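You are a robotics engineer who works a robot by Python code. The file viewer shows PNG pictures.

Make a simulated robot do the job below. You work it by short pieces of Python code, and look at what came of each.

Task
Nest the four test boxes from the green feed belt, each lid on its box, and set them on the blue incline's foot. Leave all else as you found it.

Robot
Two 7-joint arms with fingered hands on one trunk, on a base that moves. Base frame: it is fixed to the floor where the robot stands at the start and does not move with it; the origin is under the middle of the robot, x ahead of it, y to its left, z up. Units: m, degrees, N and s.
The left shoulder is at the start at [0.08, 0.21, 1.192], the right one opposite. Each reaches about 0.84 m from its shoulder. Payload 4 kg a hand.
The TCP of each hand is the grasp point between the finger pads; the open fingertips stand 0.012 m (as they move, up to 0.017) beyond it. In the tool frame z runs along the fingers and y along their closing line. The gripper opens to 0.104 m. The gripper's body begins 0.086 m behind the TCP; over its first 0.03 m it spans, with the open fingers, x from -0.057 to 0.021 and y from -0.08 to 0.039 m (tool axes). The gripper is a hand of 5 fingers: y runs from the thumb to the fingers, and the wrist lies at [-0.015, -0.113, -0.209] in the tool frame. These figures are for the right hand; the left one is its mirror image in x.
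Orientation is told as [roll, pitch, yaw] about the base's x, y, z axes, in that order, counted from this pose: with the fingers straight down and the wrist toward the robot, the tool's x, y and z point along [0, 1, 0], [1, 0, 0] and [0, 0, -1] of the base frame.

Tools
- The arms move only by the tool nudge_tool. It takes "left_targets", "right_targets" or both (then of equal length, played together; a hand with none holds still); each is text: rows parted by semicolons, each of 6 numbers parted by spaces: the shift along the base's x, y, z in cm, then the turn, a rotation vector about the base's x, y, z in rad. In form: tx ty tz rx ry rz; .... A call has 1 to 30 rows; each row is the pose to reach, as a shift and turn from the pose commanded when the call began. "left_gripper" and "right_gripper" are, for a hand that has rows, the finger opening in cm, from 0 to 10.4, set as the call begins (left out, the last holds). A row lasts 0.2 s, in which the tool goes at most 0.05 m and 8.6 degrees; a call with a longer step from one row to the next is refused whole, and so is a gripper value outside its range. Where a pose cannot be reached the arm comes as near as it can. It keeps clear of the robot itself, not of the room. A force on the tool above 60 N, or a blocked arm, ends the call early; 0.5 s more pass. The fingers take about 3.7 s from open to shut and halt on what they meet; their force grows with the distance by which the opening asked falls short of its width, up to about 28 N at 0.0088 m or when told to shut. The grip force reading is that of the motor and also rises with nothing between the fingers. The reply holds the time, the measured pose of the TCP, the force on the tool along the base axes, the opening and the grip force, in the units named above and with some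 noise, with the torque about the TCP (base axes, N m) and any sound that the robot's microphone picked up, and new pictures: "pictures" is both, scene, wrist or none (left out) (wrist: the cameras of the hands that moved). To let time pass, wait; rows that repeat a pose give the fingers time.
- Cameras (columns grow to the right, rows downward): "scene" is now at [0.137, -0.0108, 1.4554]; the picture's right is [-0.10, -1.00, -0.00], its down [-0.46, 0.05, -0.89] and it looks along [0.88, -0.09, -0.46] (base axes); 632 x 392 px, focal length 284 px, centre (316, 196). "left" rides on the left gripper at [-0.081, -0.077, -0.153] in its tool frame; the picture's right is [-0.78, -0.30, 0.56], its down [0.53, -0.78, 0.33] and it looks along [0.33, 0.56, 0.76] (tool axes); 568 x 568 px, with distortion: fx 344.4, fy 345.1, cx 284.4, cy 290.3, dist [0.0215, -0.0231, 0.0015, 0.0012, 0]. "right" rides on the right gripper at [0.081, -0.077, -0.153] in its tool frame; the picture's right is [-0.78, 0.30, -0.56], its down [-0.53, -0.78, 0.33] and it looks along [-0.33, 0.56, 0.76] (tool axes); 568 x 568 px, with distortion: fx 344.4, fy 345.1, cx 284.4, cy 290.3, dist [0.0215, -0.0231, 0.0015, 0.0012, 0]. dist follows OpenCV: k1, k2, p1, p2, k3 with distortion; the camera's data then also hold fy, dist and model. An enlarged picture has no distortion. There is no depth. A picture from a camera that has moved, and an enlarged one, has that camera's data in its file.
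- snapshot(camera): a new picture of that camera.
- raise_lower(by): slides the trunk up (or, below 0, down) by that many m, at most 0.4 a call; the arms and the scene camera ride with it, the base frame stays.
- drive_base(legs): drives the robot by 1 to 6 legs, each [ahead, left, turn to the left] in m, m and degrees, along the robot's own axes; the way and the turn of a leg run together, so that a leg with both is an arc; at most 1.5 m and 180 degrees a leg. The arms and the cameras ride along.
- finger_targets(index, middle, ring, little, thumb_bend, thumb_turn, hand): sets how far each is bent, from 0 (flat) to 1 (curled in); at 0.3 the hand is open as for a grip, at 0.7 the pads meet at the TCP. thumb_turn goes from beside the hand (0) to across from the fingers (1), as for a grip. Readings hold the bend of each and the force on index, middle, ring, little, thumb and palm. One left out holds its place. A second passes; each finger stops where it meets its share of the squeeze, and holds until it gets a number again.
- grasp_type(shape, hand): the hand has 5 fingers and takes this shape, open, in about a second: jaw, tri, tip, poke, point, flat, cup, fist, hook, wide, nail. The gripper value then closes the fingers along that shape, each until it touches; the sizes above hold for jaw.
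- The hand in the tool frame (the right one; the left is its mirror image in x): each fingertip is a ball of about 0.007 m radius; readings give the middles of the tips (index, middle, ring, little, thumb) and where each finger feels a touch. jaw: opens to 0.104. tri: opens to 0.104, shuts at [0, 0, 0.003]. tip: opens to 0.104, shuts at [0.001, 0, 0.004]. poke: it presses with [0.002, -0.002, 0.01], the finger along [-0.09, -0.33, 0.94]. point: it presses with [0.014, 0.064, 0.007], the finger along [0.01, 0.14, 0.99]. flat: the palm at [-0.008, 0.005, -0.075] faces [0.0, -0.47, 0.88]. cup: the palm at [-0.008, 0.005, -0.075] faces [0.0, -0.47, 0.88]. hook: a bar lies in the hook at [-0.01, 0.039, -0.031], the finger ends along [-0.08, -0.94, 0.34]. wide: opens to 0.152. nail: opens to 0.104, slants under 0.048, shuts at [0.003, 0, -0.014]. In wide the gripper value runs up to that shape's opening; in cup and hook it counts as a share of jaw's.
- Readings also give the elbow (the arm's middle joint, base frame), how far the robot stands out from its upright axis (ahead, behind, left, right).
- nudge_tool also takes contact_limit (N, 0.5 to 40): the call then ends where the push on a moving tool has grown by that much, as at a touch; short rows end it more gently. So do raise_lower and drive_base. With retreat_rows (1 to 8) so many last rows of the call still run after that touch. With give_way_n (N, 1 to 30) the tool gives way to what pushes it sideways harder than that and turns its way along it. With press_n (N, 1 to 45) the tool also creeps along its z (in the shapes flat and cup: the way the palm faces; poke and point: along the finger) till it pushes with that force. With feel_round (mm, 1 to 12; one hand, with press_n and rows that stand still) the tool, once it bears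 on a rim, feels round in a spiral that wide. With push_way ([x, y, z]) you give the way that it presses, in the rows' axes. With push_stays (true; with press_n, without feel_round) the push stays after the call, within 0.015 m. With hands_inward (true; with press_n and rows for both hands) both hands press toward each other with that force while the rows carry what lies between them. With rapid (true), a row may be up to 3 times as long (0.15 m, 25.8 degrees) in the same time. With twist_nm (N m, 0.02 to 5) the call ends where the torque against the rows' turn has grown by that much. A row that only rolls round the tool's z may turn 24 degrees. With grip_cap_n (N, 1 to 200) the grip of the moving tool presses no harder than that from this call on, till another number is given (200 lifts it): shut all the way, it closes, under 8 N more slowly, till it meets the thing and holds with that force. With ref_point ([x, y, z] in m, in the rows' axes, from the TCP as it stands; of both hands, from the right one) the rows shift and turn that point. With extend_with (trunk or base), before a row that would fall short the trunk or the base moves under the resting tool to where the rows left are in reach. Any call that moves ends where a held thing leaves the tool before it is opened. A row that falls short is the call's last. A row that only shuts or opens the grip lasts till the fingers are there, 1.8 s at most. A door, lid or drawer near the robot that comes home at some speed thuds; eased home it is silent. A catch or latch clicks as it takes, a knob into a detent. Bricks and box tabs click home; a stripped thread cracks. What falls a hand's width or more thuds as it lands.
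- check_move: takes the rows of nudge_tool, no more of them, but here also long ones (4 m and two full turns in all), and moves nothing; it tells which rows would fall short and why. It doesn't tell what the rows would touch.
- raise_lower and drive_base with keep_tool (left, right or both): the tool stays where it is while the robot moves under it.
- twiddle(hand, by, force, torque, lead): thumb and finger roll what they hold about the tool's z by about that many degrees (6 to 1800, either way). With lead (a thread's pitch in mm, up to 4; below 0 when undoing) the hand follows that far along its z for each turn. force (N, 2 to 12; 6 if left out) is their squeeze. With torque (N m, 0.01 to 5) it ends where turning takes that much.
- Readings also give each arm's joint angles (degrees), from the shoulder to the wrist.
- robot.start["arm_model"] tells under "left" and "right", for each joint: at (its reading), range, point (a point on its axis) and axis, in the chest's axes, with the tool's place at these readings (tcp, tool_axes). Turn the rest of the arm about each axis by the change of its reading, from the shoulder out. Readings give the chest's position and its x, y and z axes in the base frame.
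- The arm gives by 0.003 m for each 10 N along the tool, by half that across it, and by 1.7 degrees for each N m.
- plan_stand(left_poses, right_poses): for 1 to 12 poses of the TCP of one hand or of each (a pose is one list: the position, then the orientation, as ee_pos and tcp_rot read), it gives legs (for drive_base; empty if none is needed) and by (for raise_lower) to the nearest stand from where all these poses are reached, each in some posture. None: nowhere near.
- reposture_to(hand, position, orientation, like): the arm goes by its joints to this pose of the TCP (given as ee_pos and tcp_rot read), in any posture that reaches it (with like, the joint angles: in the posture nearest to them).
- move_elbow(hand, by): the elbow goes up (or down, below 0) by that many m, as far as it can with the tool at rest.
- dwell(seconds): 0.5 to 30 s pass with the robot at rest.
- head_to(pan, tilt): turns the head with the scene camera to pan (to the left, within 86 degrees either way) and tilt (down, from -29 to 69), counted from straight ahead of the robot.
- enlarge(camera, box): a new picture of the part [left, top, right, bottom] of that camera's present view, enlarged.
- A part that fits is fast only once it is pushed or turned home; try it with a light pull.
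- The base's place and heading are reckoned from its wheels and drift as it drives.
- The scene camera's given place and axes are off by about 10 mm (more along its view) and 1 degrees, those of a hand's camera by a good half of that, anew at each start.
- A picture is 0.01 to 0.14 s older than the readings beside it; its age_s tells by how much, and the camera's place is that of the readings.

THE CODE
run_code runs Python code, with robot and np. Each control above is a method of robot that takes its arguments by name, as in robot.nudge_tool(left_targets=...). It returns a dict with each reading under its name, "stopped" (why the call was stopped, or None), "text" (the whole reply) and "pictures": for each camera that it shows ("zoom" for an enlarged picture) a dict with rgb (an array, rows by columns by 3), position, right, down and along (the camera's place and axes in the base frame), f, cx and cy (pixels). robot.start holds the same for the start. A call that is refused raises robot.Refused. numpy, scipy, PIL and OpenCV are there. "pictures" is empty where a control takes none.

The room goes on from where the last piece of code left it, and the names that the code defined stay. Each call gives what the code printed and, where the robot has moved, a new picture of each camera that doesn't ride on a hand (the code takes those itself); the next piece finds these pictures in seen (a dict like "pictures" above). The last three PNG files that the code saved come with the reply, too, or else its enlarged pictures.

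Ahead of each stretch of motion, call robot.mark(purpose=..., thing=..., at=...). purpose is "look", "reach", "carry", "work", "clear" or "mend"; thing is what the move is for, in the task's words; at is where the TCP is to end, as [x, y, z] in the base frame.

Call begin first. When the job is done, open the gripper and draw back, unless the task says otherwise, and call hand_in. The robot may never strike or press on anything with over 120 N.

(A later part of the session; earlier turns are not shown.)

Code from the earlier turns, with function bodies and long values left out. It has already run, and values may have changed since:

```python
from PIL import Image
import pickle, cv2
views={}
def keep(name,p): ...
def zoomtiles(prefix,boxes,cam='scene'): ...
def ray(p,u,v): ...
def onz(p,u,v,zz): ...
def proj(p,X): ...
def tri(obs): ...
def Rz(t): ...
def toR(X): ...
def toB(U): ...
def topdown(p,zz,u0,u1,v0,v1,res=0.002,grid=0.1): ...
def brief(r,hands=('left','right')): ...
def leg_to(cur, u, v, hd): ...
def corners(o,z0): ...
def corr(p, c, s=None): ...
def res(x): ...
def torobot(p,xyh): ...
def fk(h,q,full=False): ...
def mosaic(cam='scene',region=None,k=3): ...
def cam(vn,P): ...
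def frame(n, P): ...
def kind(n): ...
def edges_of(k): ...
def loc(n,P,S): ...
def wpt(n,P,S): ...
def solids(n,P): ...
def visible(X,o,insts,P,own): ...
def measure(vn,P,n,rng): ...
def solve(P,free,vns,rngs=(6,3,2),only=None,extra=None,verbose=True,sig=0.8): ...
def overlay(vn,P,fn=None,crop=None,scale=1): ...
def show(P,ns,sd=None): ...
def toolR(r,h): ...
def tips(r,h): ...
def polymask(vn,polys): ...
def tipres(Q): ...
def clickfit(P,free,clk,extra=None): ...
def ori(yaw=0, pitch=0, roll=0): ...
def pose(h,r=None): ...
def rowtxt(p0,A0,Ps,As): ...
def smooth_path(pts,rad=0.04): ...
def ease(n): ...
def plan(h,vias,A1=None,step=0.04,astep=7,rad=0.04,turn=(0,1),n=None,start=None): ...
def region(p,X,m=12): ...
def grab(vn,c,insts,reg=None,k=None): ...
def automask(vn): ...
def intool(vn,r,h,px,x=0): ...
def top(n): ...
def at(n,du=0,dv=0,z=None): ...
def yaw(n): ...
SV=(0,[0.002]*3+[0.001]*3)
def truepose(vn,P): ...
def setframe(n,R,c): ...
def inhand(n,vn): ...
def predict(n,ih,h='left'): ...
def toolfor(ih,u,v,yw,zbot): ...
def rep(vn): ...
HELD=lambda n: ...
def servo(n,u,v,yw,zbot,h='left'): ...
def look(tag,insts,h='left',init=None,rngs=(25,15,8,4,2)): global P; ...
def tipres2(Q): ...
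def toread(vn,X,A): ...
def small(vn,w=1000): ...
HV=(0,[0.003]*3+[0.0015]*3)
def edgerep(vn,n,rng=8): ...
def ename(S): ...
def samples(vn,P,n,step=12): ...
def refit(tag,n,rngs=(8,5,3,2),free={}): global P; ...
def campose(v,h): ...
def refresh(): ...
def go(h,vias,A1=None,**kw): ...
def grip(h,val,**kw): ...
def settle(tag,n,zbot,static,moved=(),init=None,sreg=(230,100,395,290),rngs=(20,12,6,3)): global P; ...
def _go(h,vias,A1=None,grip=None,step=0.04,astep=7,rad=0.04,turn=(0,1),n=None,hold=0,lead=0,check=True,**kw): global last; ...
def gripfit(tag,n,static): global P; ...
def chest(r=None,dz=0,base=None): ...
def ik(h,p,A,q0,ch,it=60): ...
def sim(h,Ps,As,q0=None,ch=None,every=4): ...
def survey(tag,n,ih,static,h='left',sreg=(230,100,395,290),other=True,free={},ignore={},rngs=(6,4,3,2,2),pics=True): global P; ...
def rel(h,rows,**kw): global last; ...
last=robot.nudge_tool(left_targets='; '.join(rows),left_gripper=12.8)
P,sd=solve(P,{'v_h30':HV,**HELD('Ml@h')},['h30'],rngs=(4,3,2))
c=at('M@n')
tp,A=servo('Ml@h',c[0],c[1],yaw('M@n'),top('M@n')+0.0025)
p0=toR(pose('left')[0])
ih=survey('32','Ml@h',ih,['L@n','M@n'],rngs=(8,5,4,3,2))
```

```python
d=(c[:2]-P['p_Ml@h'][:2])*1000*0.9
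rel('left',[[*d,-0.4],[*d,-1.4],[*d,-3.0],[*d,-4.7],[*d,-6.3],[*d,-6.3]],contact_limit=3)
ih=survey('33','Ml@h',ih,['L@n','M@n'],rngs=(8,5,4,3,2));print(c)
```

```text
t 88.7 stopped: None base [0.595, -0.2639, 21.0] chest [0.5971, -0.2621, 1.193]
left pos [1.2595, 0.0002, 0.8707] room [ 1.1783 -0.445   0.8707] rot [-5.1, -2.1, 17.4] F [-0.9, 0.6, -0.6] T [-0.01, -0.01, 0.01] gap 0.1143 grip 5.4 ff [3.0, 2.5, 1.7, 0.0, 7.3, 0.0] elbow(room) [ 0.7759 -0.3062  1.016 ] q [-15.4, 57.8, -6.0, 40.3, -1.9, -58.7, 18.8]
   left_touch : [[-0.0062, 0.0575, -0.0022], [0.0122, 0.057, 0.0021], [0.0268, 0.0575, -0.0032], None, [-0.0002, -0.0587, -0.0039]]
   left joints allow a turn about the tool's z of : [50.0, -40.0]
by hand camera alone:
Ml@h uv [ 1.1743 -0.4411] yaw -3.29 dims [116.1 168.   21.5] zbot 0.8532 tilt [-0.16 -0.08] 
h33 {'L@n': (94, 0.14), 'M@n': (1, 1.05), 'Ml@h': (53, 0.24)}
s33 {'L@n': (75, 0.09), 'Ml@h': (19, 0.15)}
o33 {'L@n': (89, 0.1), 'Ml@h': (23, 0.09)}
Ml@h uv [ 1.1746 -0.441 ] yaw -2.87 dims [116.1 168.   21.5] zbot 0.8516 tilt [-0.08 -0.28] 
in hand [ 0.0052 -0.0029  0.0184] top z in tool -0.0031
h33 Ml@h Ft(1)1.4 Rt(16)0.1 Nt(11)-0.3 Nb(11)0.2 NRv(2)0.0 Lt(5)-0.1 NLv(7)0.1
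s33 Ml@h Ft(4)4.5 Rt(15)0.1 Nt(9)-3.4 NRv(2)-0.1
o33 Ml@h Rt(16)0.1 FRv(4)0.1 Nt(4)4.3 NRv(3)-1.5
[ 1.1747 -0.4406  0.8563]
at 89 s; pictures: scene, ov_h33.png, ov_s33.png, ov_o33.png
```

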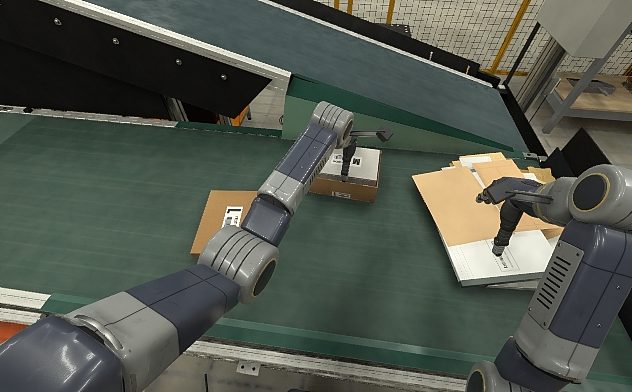

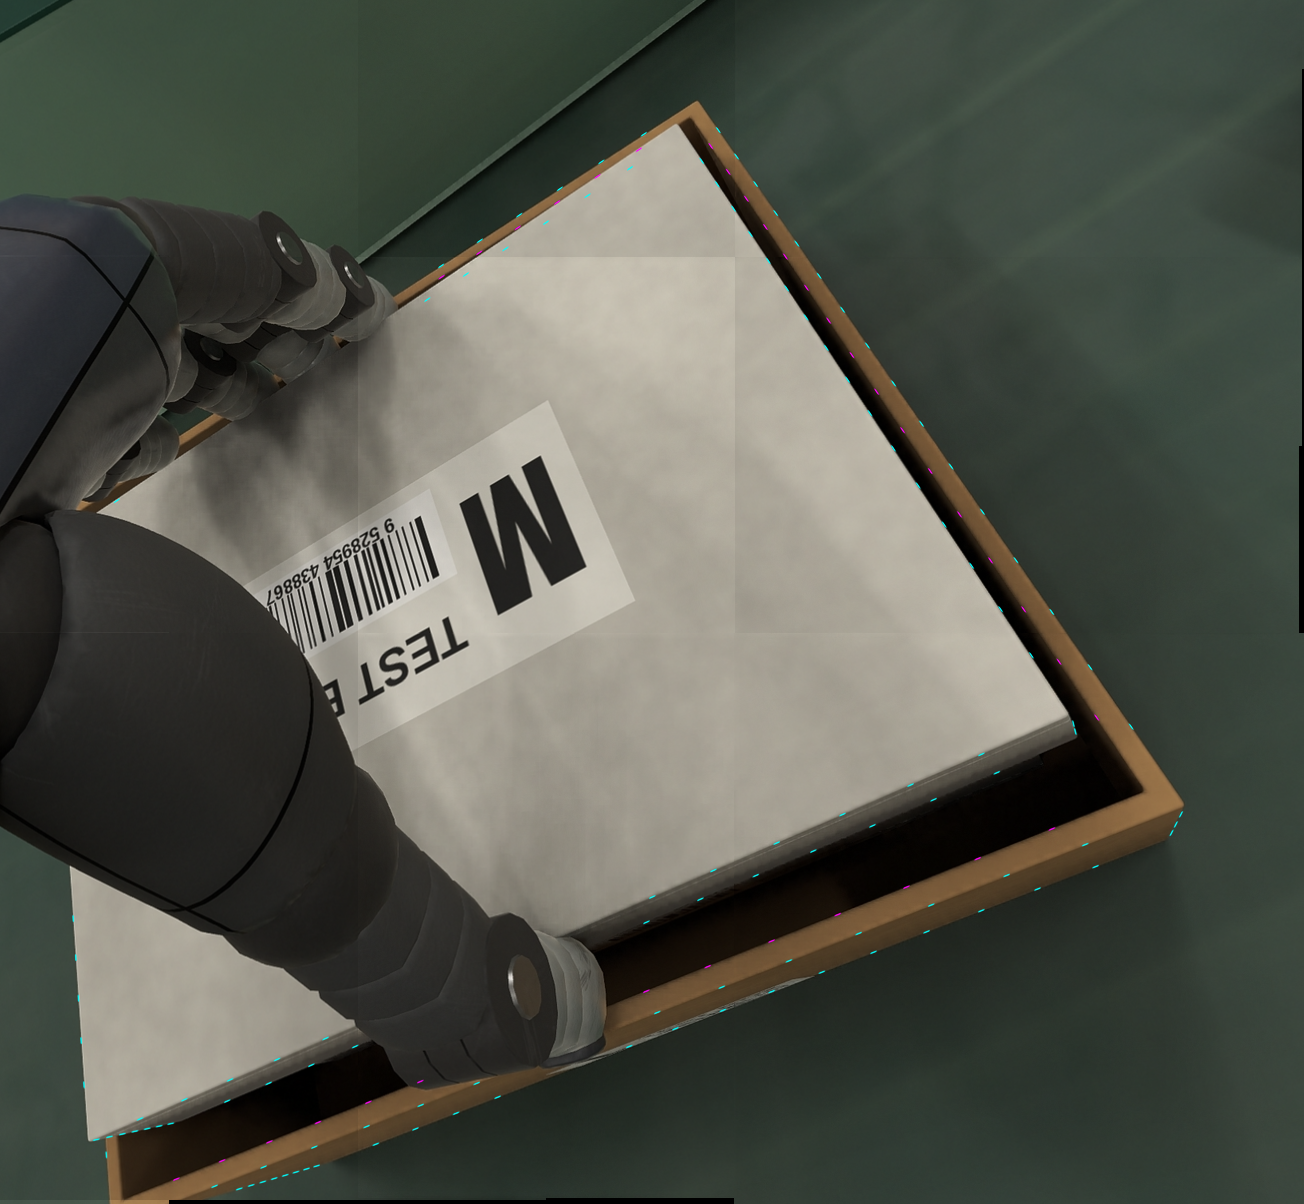

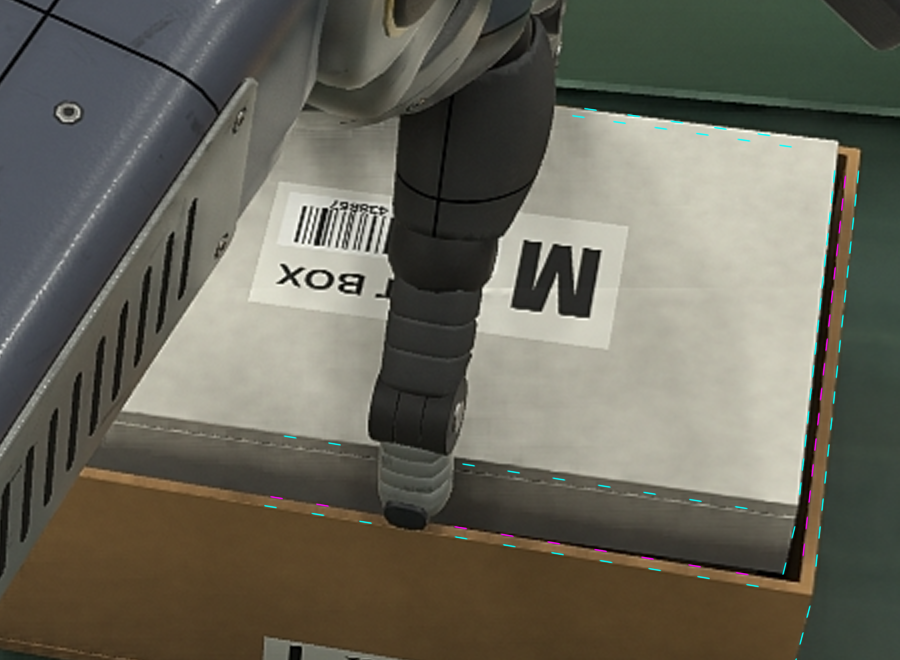

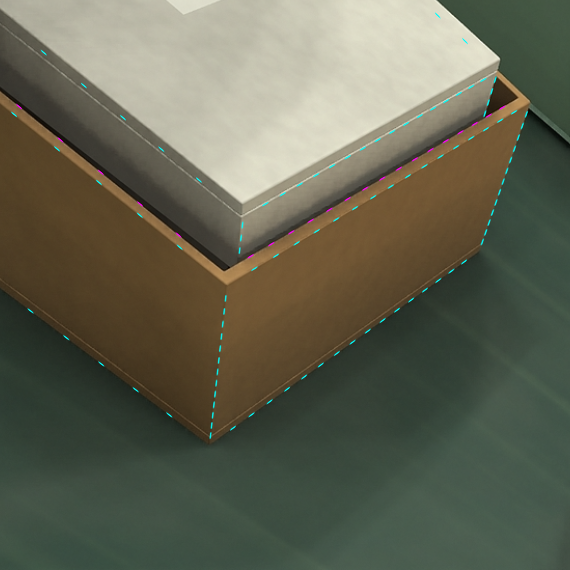

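```python
P=clickfit(P,{'p_Ml@h':(None,[1,1,1]),'e_Ml@h':(None,[1,1,1])},{'h33':{'Ml@h':[None,(1078,624),(1069,1215),(488,1641)]},'o33':{'Ml@h':[None,(500,60),(243,204)]},'s33':{'Ml@h':[None,(899,300),(878.5,483)]}})
ih=refit('33','Ml@h',rngs=(3,2,2),free={'p_L@n':(None,[0.0003,0.0003,0.002])})
B=toR(wpt('Ml@h',P,[(1,1,0,0),(1,-1,0,0),(-1,-1,0,0),(-1,1,0,0)]));print('bottom corners FL FR NR NL over M rim (mm)',(B[:,2]-top('M@n'))*1000)
def clear(lid,box):
    R,cc=frame(box,P);X=(wpt(lid,P,[(1,1,0,1),(1,-1,0,1),(-1,-1,0,1),(-1,1,0,1)])-cc)@R;d=P['d_'+kind(box)]
    print('play at FL FR NR NL: across',((np.abs(X[:,0])-d[0]/2)*1000).round(2),'along',((np.abs(X[:,1])-d[1]/2)*1000).round(2),'height',((X[:,2]-d[2])*1000).round(2))
clear('Ml@h','M@n')
overlay('s33',P,crop=(480,230,930,560),scale=3);overlay('o33',P,scale=2)
```

```text
rms 54.75551370149319
h33 {'L@n': (94, 0.11), 'M@n': (5, 0.51)}
s33 {'L@n': (79, 0.08), 'M@n': (9, 0.46)}
o33 {'L@n': (91, 0.1), 'M@n': (18, 0.56), 'Ml@h': (6, 0.47)}
Ml@h uv [ 1.187  -0.4227] yaw -3.95 dims [116.1 168.   21.5] zbot 0.8317 tilt [-8.1   8.83] 
L@n uv [ 1.1759 -0.4405] yaw -3.23 dims [143.8 179.7  62.3] zbot 0.8009 tilt [0. 0.] 
h33 true-read (mm) [ 0.9452 -0.4179 -0.4183] deg [-0.0652 -0.1366 -0.0434]
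in hand [0.025  0.0079 0.0371]
h33 Ml@h Nb(1)-8.1
s33 Ml@h Nt(1)4.7
o33 Ml@h Rb(8)0.8 NRv(1)-0.3
bottom corners FL FR NR NL over M rim (mm) [-45.5928 -20.3028  -3.7005 -28.9906]
play at FL FR NR NL: across [ 12.26  11.94 -10.37 -10.69] along [ 17.56 -16.78 -19.41  20.2 ] height [-44.75 -20.5   -4.54 -28.79]
at 89 s; pictures: ov_s33.png, ov_o33.png
```

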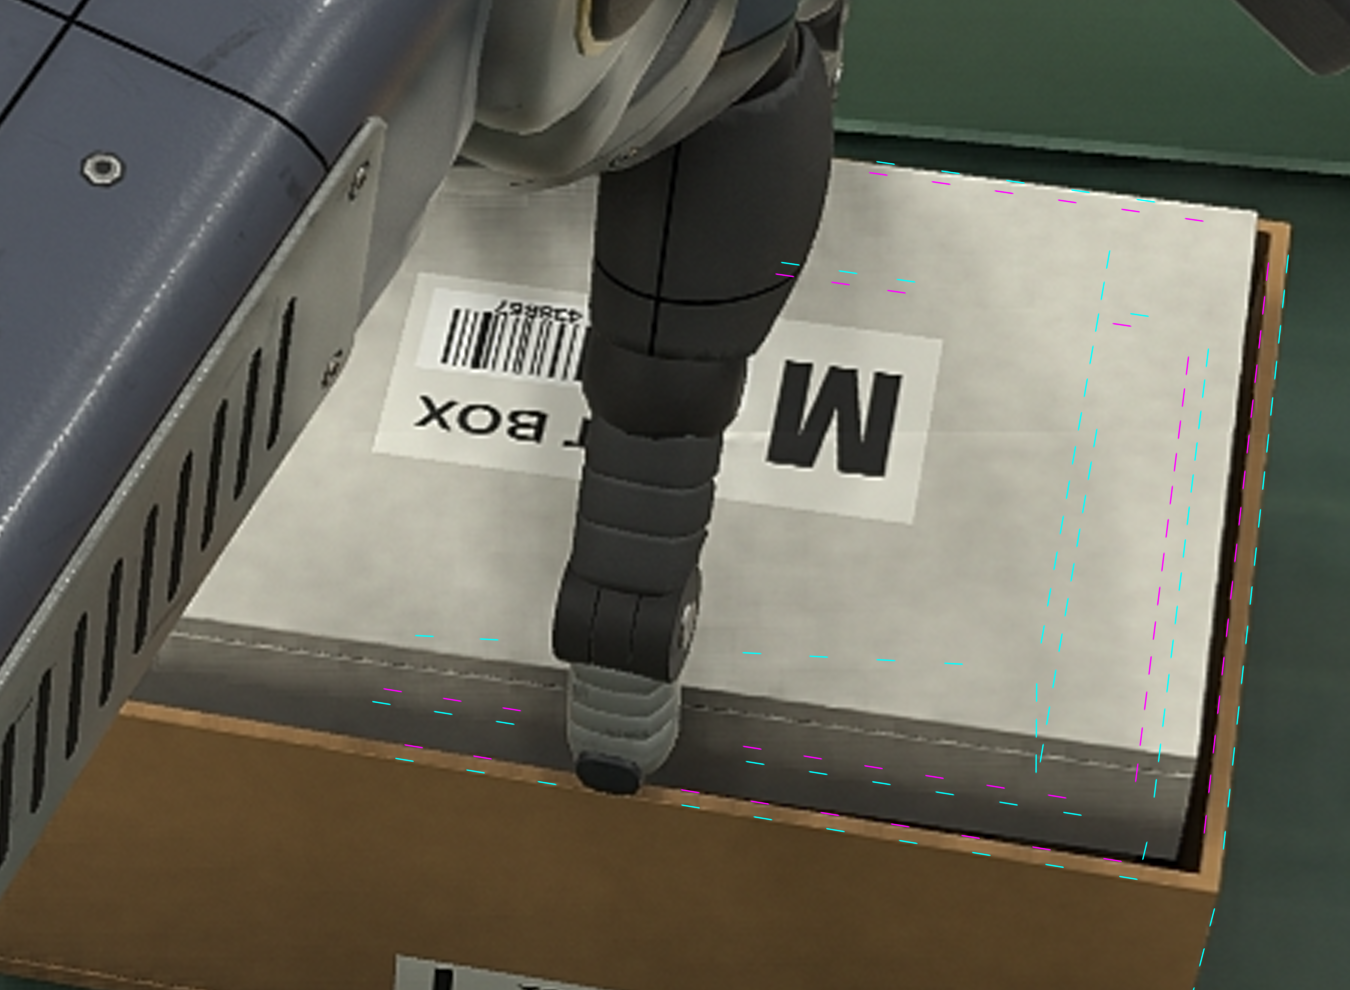

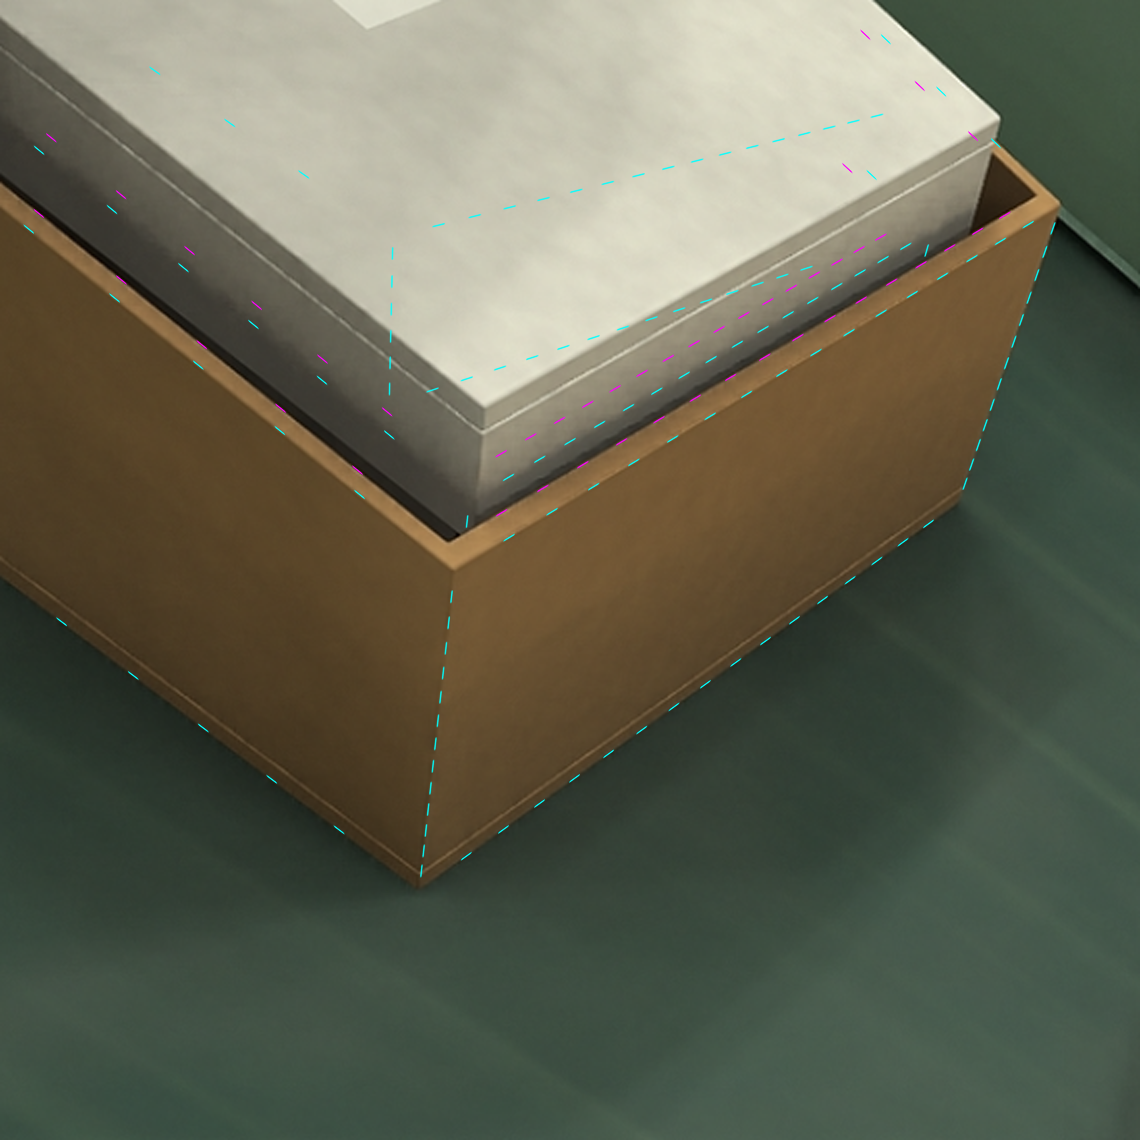

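```python
P['p_L@n']=np.array([1.1761,-0.4413,np.radians(-3.14)])
P,sd=solve(P,{'v_h33':HV,'v_s33':SV,'v_o33':HV},['h33','s33','o33'],rngs=(6,3,2),only=['L@n'])
P=clickfit(P,{'p_Ml@h':(None,[1,1,1]),'e_Ml@h':(None,[1,1,1])},{'h33':{'Ml@h':[None,(1078,624),(1469,1215),(488,1641)]},'o33':{'Ml@h':[None,(500,60),(243,204)]},'s33':{'Ml@h':[None,(899,300),(878.5,483)]}})
ih=refit('33','Ml@h',rngs=(3,2,2))
clear('Ml@h','M@n')
# re-measure M against L from the views in which it was open
Pk=dict(P)
P2,sd=solve(P,{'v_h28':HV,'v_s27':SV,'v_h27':HV,'v_o27':HV,'v_h29':HV,'p_M@n':(None,[0.001,0.001,0.005])},['h28','s27','h27','o27','h29'],rngs=(3,2),only=['L@n','M@n']);show(P2,['L@n','M@n'])
overlay('s33',P,crop=(480,230,930,560),scale=3);overlay('o33',P,scale=2)
```

```text
h33 {'L@n': (96, 0.13)}
s33 {'L@n': (80, 0.09)}
o33 {'L@n': (91, 0.1)}
rms 0.3076652232058977
h33 {'L@n': (89, 0.09), 'M@n': (1, 1.12), 'Ml@h': (59, 0.08)}
s33 {'L@n': (71, 0.06), 'Ml@h': (33, 0.05)}
o33 {'L@n': (89, 0.09), 'Ml@h': (35, 0.04)}
Ml@h uv [ 1.1744 -0.4412] yaw -3.00 dims [116.1 168.   21.5] zbot 0.8536 tilt [-1.5  -0.42] 
h33 true-read (mm) [ 1.176  -1.1868 -0.2967] deg [-0.0738 -0.1296  0.0519]
in hand [ 0.0047 -0.003   0.0166]
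h33 Ml@h Ft(7)-0.0 Rt(16)0.0 Nt(11)-0.1 Nb(11)0.5 NRv(2)-0.6 Lt(5)-0.0 NLv(7)0.0
s33 Ml@h Ft(5)0.1 Rt(15)-0.0 Nt(8)-0.0 Nb(3)2.4 NRv(2)-0.0
o33 Ml@h Ft(1)0.3 Rt(16)0.0 FRv(4)-0.1 Nt(5)0.1 Nb(5)-0.1 NRv(4)-0.1
play at FL FR NR NL: across [0.94 1.46 1.3  1.83] along [0.78 1.77 2.15 0.4 ] height [-4.37 -0.37 -1.15 -5.16]
h28 {'L@n': (140, 0.12), 'M@n': (127, 0.11)}
s27 {'L@n': (86, 0.05), 'M@n': (58, 0.05)}
h27 {'L@n': (120, 0.15), 'M@n': (132, 0.14)}
o27 {'L@n': (95, 0.12), 'M@n': (54, 0.13)}
h29 {'L@n': (126, 0.13), 'M@n': (85, 0.14)}
L@n uv [ 1.1761 -0.4413] yaw -3.14 dims [143.8 179.7  62.3] zbot 0.8009 tilt [0. 0.] 
M@n uv [ 1.1747 -0.4406] yaw -3.20 dims [107.6 159.7  51.3] zbot 0.8050 tilt [-0.07 -0.09]
at 89 s; pictures: ov_s33.png, ov_o33.png
```

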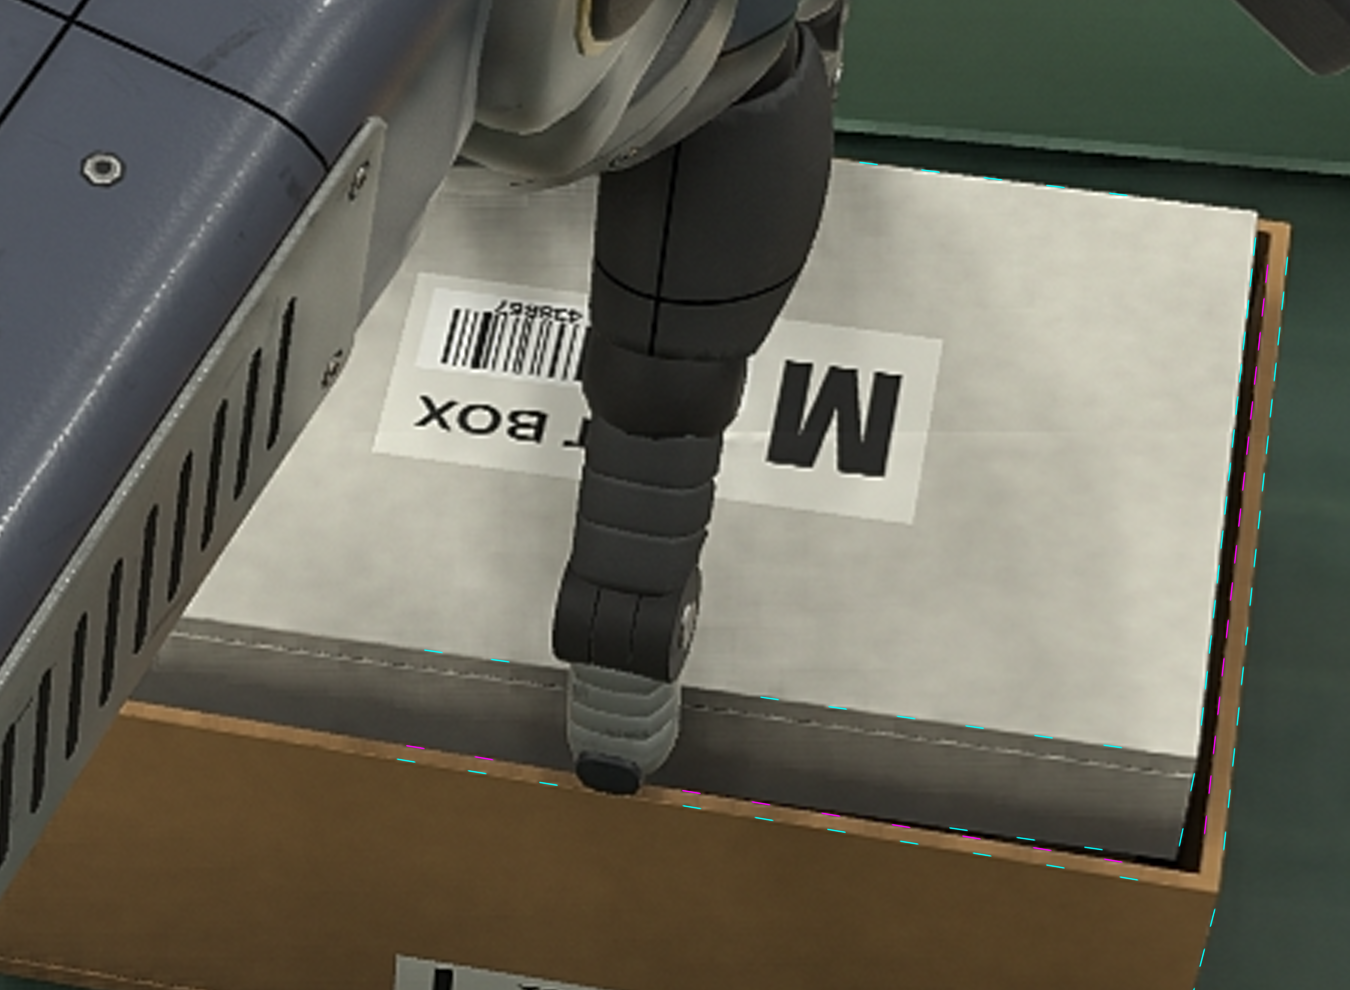

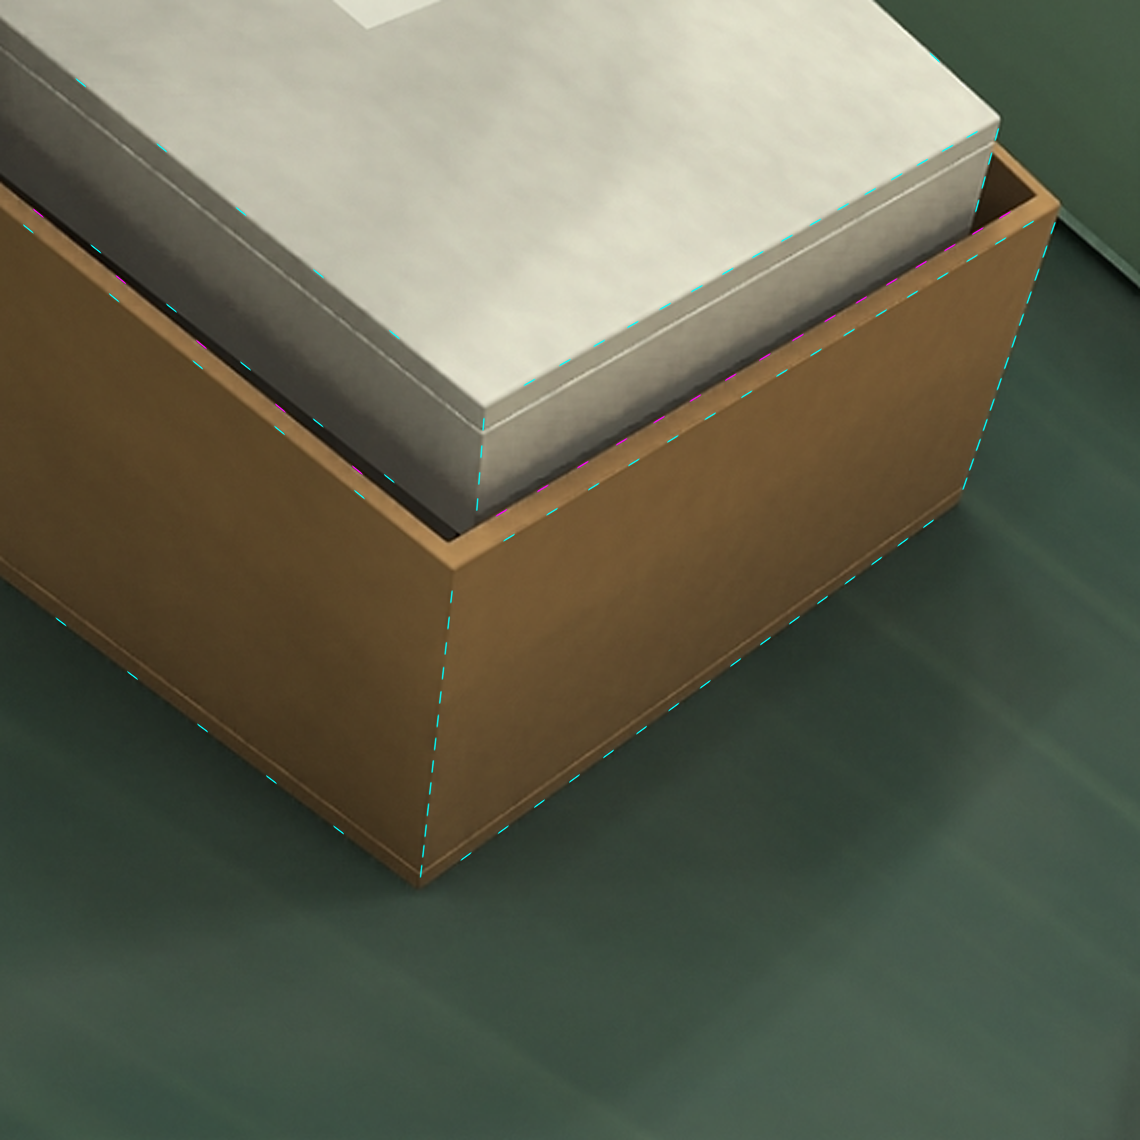

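```python
for tag in ('32','33'):
    p_,A_=truepose('h'+tag,P);R,cc=frame('L@n',P);d=P['d_L']
    T=np.array(views['h'+tag]['r']['left_fingertips']);X=(T@A_.T+p_-cc)@R
    print(tag,T.tolist());print(' to inner edge',((d[0]/2-0.003-np.abs(X[:,0]))*1000).round(1),'over rim',((X[:,2]-d[2])*1000).round(1))
a=robot.enlarge(camera='left',box=[180,220,290,330])['pictures']['zoom']['rgb'];b=robot.enlarge(camera='left',box=[270,460,370,560])['pictures']['zoom']['rgb']
Image.fromarray(np.hstack([a,b])).save('a.png')
Image.fromarray(np.hstack([cv2.resize(views[v]['rgb'][660:1000,520:880],None,fx=2,fy=2) for v in('h32','h33')])).save('b.png')
```

```text
32 [[-0.0061, 0.063, 0.001], [0.0113, 0.0627, 0.0031], [0.0284, 0.0637, -0.0011], [0.0433, 0.0536, -0.0171], [-0.0007, -0.0653, -0.0023]]
 to inner edge [ 4.1  4.3  3.3 14.   5.3] over rim [15.  11.4 14.1 28.3 12.7]
33 [[-0.0062, 0.0633, -0.0001], [0.0122, 0.0617, 0.0017], [0.0272, 0.0618, -0.0017], [0.0433, 0.0536, -0.0171], [-0.0007, -0.0653, -0.0023]]
 to inner edge [ 5.1  6.5  6.5 15.2  4.1] over rim [10.6  7.1  9.2 22.8  7.2]
at 89 s; pictures: a.png, b.png
```

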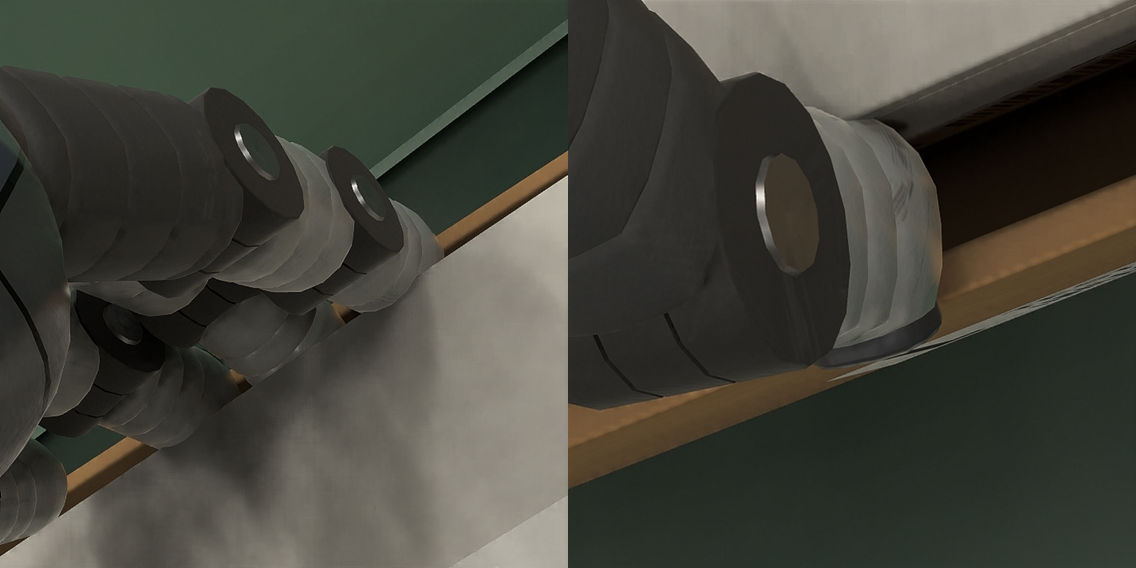

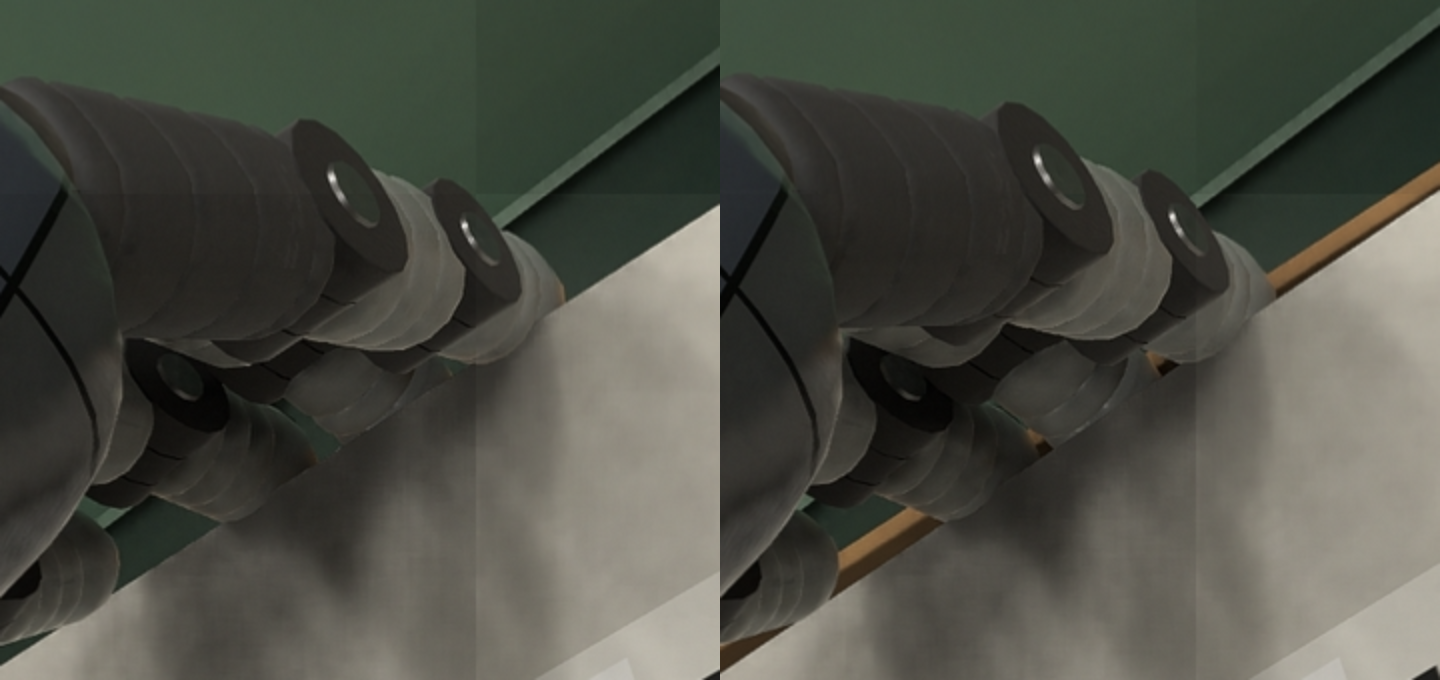

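```python
rel('left',[[0.5,0.1,0,0.3,0,0],[0.5,0.2,-0.3,0.9,0.15,0],[0.5,0.2,-0.6,1.4,0.3,0],[0.5,0.2,-0.6,1.4,0.3,0]],contact_limit=3)
ih=survey('34','Ml@h',ih,['L@n','M@n'],rngs=(5,4,3,2));clear('Ml@h','M@n')
```

```text
t 89.6 stopped: None base [0.595, -0.2639, 21.0] chest [0.5968, -0.2622, 1.193]
left pos [1.2584, -0.002, 0.8699] room [ 1.1765 -0.4467  0.8699] rot [-3.5, -2.1, 17.3] F [-0.5, 0.3, 2.0] T [-0.03, 0.08, 0.0] gap 0.1146 grip 5.1 ff [2.7, 2.4, 1.7, 0.1, 8.4, 0.0] elbow(room) [ 0.7762 -0.3086  1.0172] q [-15.8, 58.2, -6.7, 39.5, -3.1, -59.0, 19.4]
   left_touch : [[-0.0067, 0.057, -0.0019], [0.0123, 0.0571, 0.0021], [0.0264, 0.0573, -0.0027], None, [0.0017, -0.0602, -0.0024]]
   left joints allow a turn about the tool's z of : [50.0, -40.0]
by hand camera alone:
Ml@h uv [ 1.174  -0.4413] yaw -3.07 dims [116.1 168.   21.5] zbot 0.8531 tilt [-0.01 -0.38] 
h34 {'L@n': (95, 0.1), 'Ml@h': (59, 0.08)}
s34 {'L@n': (75, 0.07), 'Ml@h': (29, 0.04)}
o34 {'L@n': (89, 0.11), 'Ml@h': (31, 0.06)}
Ml@h uv [ 1.1739 -0.4411] yaw -3.19 dims [116.1 168.   21.5] zbot 0.8532 tilt [-0.06 -0.35] 
in hand [ 0.0048 -0.0031  0.0165] top z in tool -0.0050
h34 Ml@h Ft(7)-0.0 Rt(16)0.1 Nt(11)-0.1 Nb(11)0.3 NRv(2)-0.6 Lt(5)-0.0 NLv(7)0.0
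s34 Ml@h Ft(5)0.0 Rt(15)-0.0 Nt(7)-0.0 NRv(2)-0.0
o34 Ml@h Ft(2)0.2 Rt(16)-0.0 FRv(4)-0.2 Nt(5)0.1 NRv(4)-0.0
play at FL FR NR NL: across [0.7  0.71 2.05 2.07] along [0.67 1.93 1.94 0.66] height [-2.87 -2.92 -3.43 -3.38]
at 90 s; pictures: scene, ov_h34.png, ov_s34.png, ov_o34.png
```

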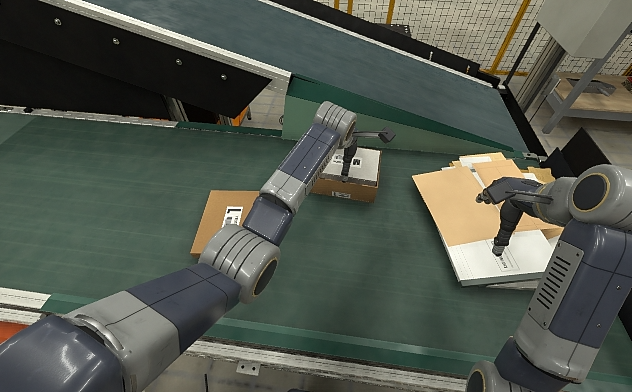

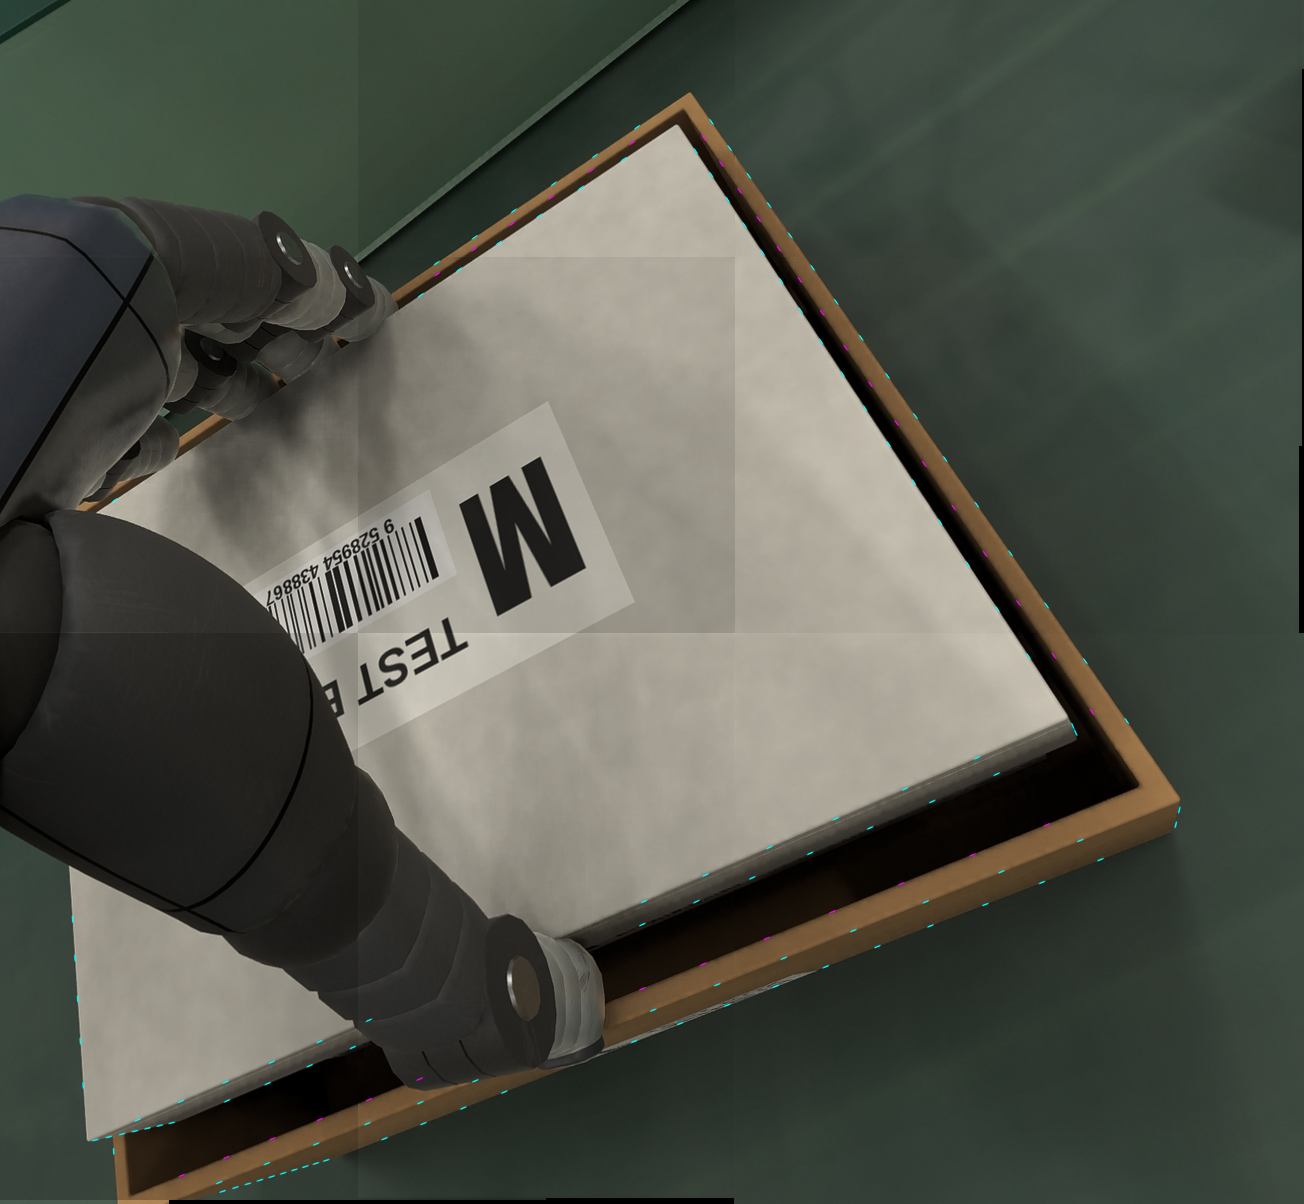

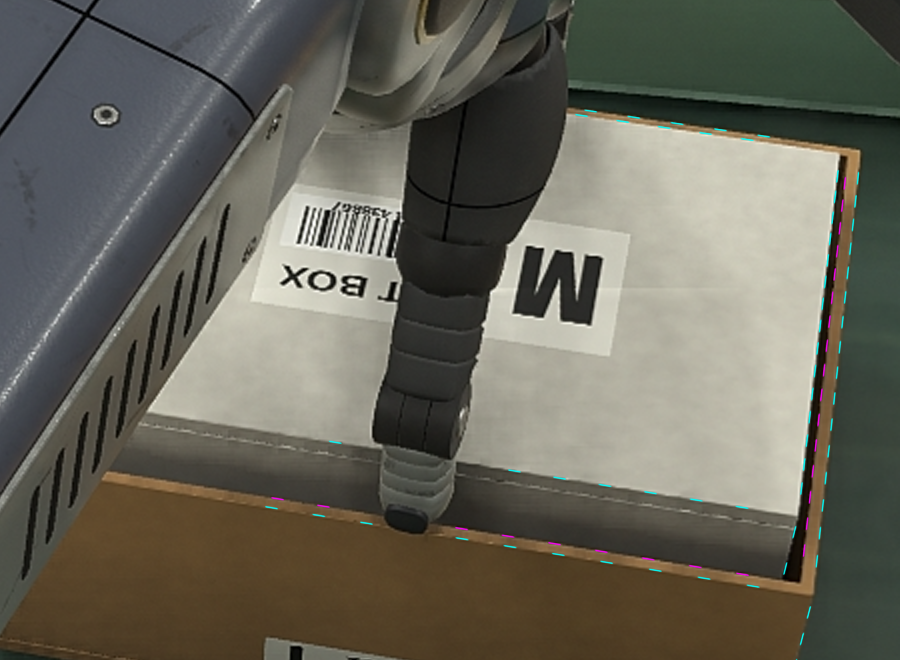

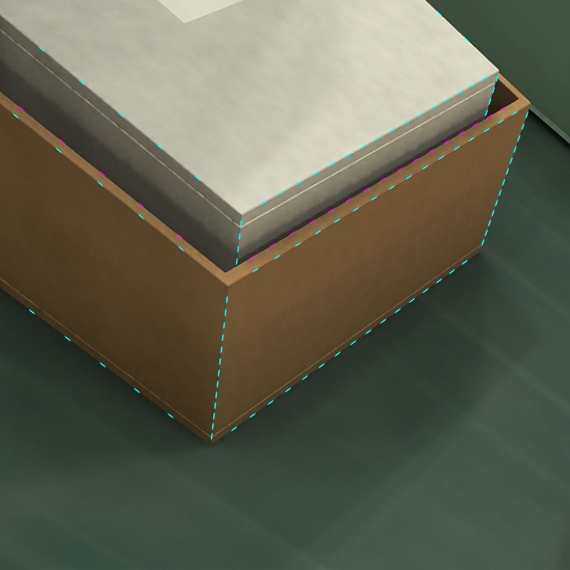

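```python
robot.mark(purpose='clear',thing='lid of test box M',at=list(last['left_ee_pos']))
grip('left',12.15,n=2)
P['p_Ml@n']=P['p_Ml@h'].copy()
settle('35','Ml@n',top('M@n')+0.004-0.0215,['L@n','Ll'],moved=['L@n'],sreg=(170,100,395,290))
print('lid top over M rim',top('Ml@n')-top('M@n'),'below L rim',top('L@n')-top('Ml@n'))
overlay('s35',P,crop=(840,230,1290,560),scale=2);overlay('o35',P)
```

```text
t 91.1 stopped: None base [0.595, -0.2639, 21.0] chest [0.5971, -0.2621, 1.193]
left pos [1.2587, -0.002, 0.8694] room [ 1.1767 -0.4468  0.8694] rot [-3.6, -2.2, 17.3] F [-1.2, -0.2, 0.1] T [-0.01, 0.02, -0.04] gap 0.1202 grip 0.0 ff [0.0, 0.0, 0.0, 0.0, 0.2, 0.0] elbow(room) [ 0.7763 -0.3101  1.0149] q [-15.8, 58.1, -6.7, 39.6, -3.1, -58.8, 19.5]
   left_mean force : [-0.18, 0.31, 0.63]
   right_mean force : [0.01, 0.29, 0.05]
   left joints allow a turn about the tool's z of : [50.0, -40.0]
[[-0.0053, 0.0668, -0.0025], [0.0115, 0.0658, -0.0004], [0.0284, 0.0672, -0.0033], [0.0433, 0.0565, -0.0185], [0.0005, -0.0675, -0.0039]]
settled [ 1.176  -0.4461  0.8695]
h35 {'L@n': (103, 0.11), 'Ml@n': (66, 0.11)}
s35 {'L@n': (79, 0.04), 'Ll': (24, 0.03), 'Ml@n': (29, 0.03)}
o35 {'L@n': (95, 0.07), 'Ml@n': (24, 0.07)}
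Ml@n uv [ 1.1749 -0.4413] yaw -2.88 dims [116.1 168.   21.5] zbot 0.8388 tilt [-0.07  0.02] 
L@n uv [ 1.176  -0.4414] yaw -3.12 dims [143.8 179.7  62.3] zbot 0.8009 tilt [0. 0.] 
h35 true-read (mm) [ 0.3507  0.6771 -0.2641] deg [-0.0791 -0.1587 -0.0744]
h35 Ml@n Ft(15)0.1 Rt(16)0.1 Nt(11)-0.0 Nb(11)0.3 NRv(2)-0.9 Lt(4)-0.1 NLv(7)0.1
s35 Ml@n Ft(6)-0.0 Rt(15)-0.0 Nt(7)0.0 NRv(1)-0.2
o35 Ml@n Ft(3)-0.0 Rt(16)-0.1 Nt(5)0.1
lid top over M rim 0.003923701389178302 below L rim 0.0029077308856676476
at 91 s; pictures: scene, ov_h35.png, ov_s35.png, ov_o35.png
```

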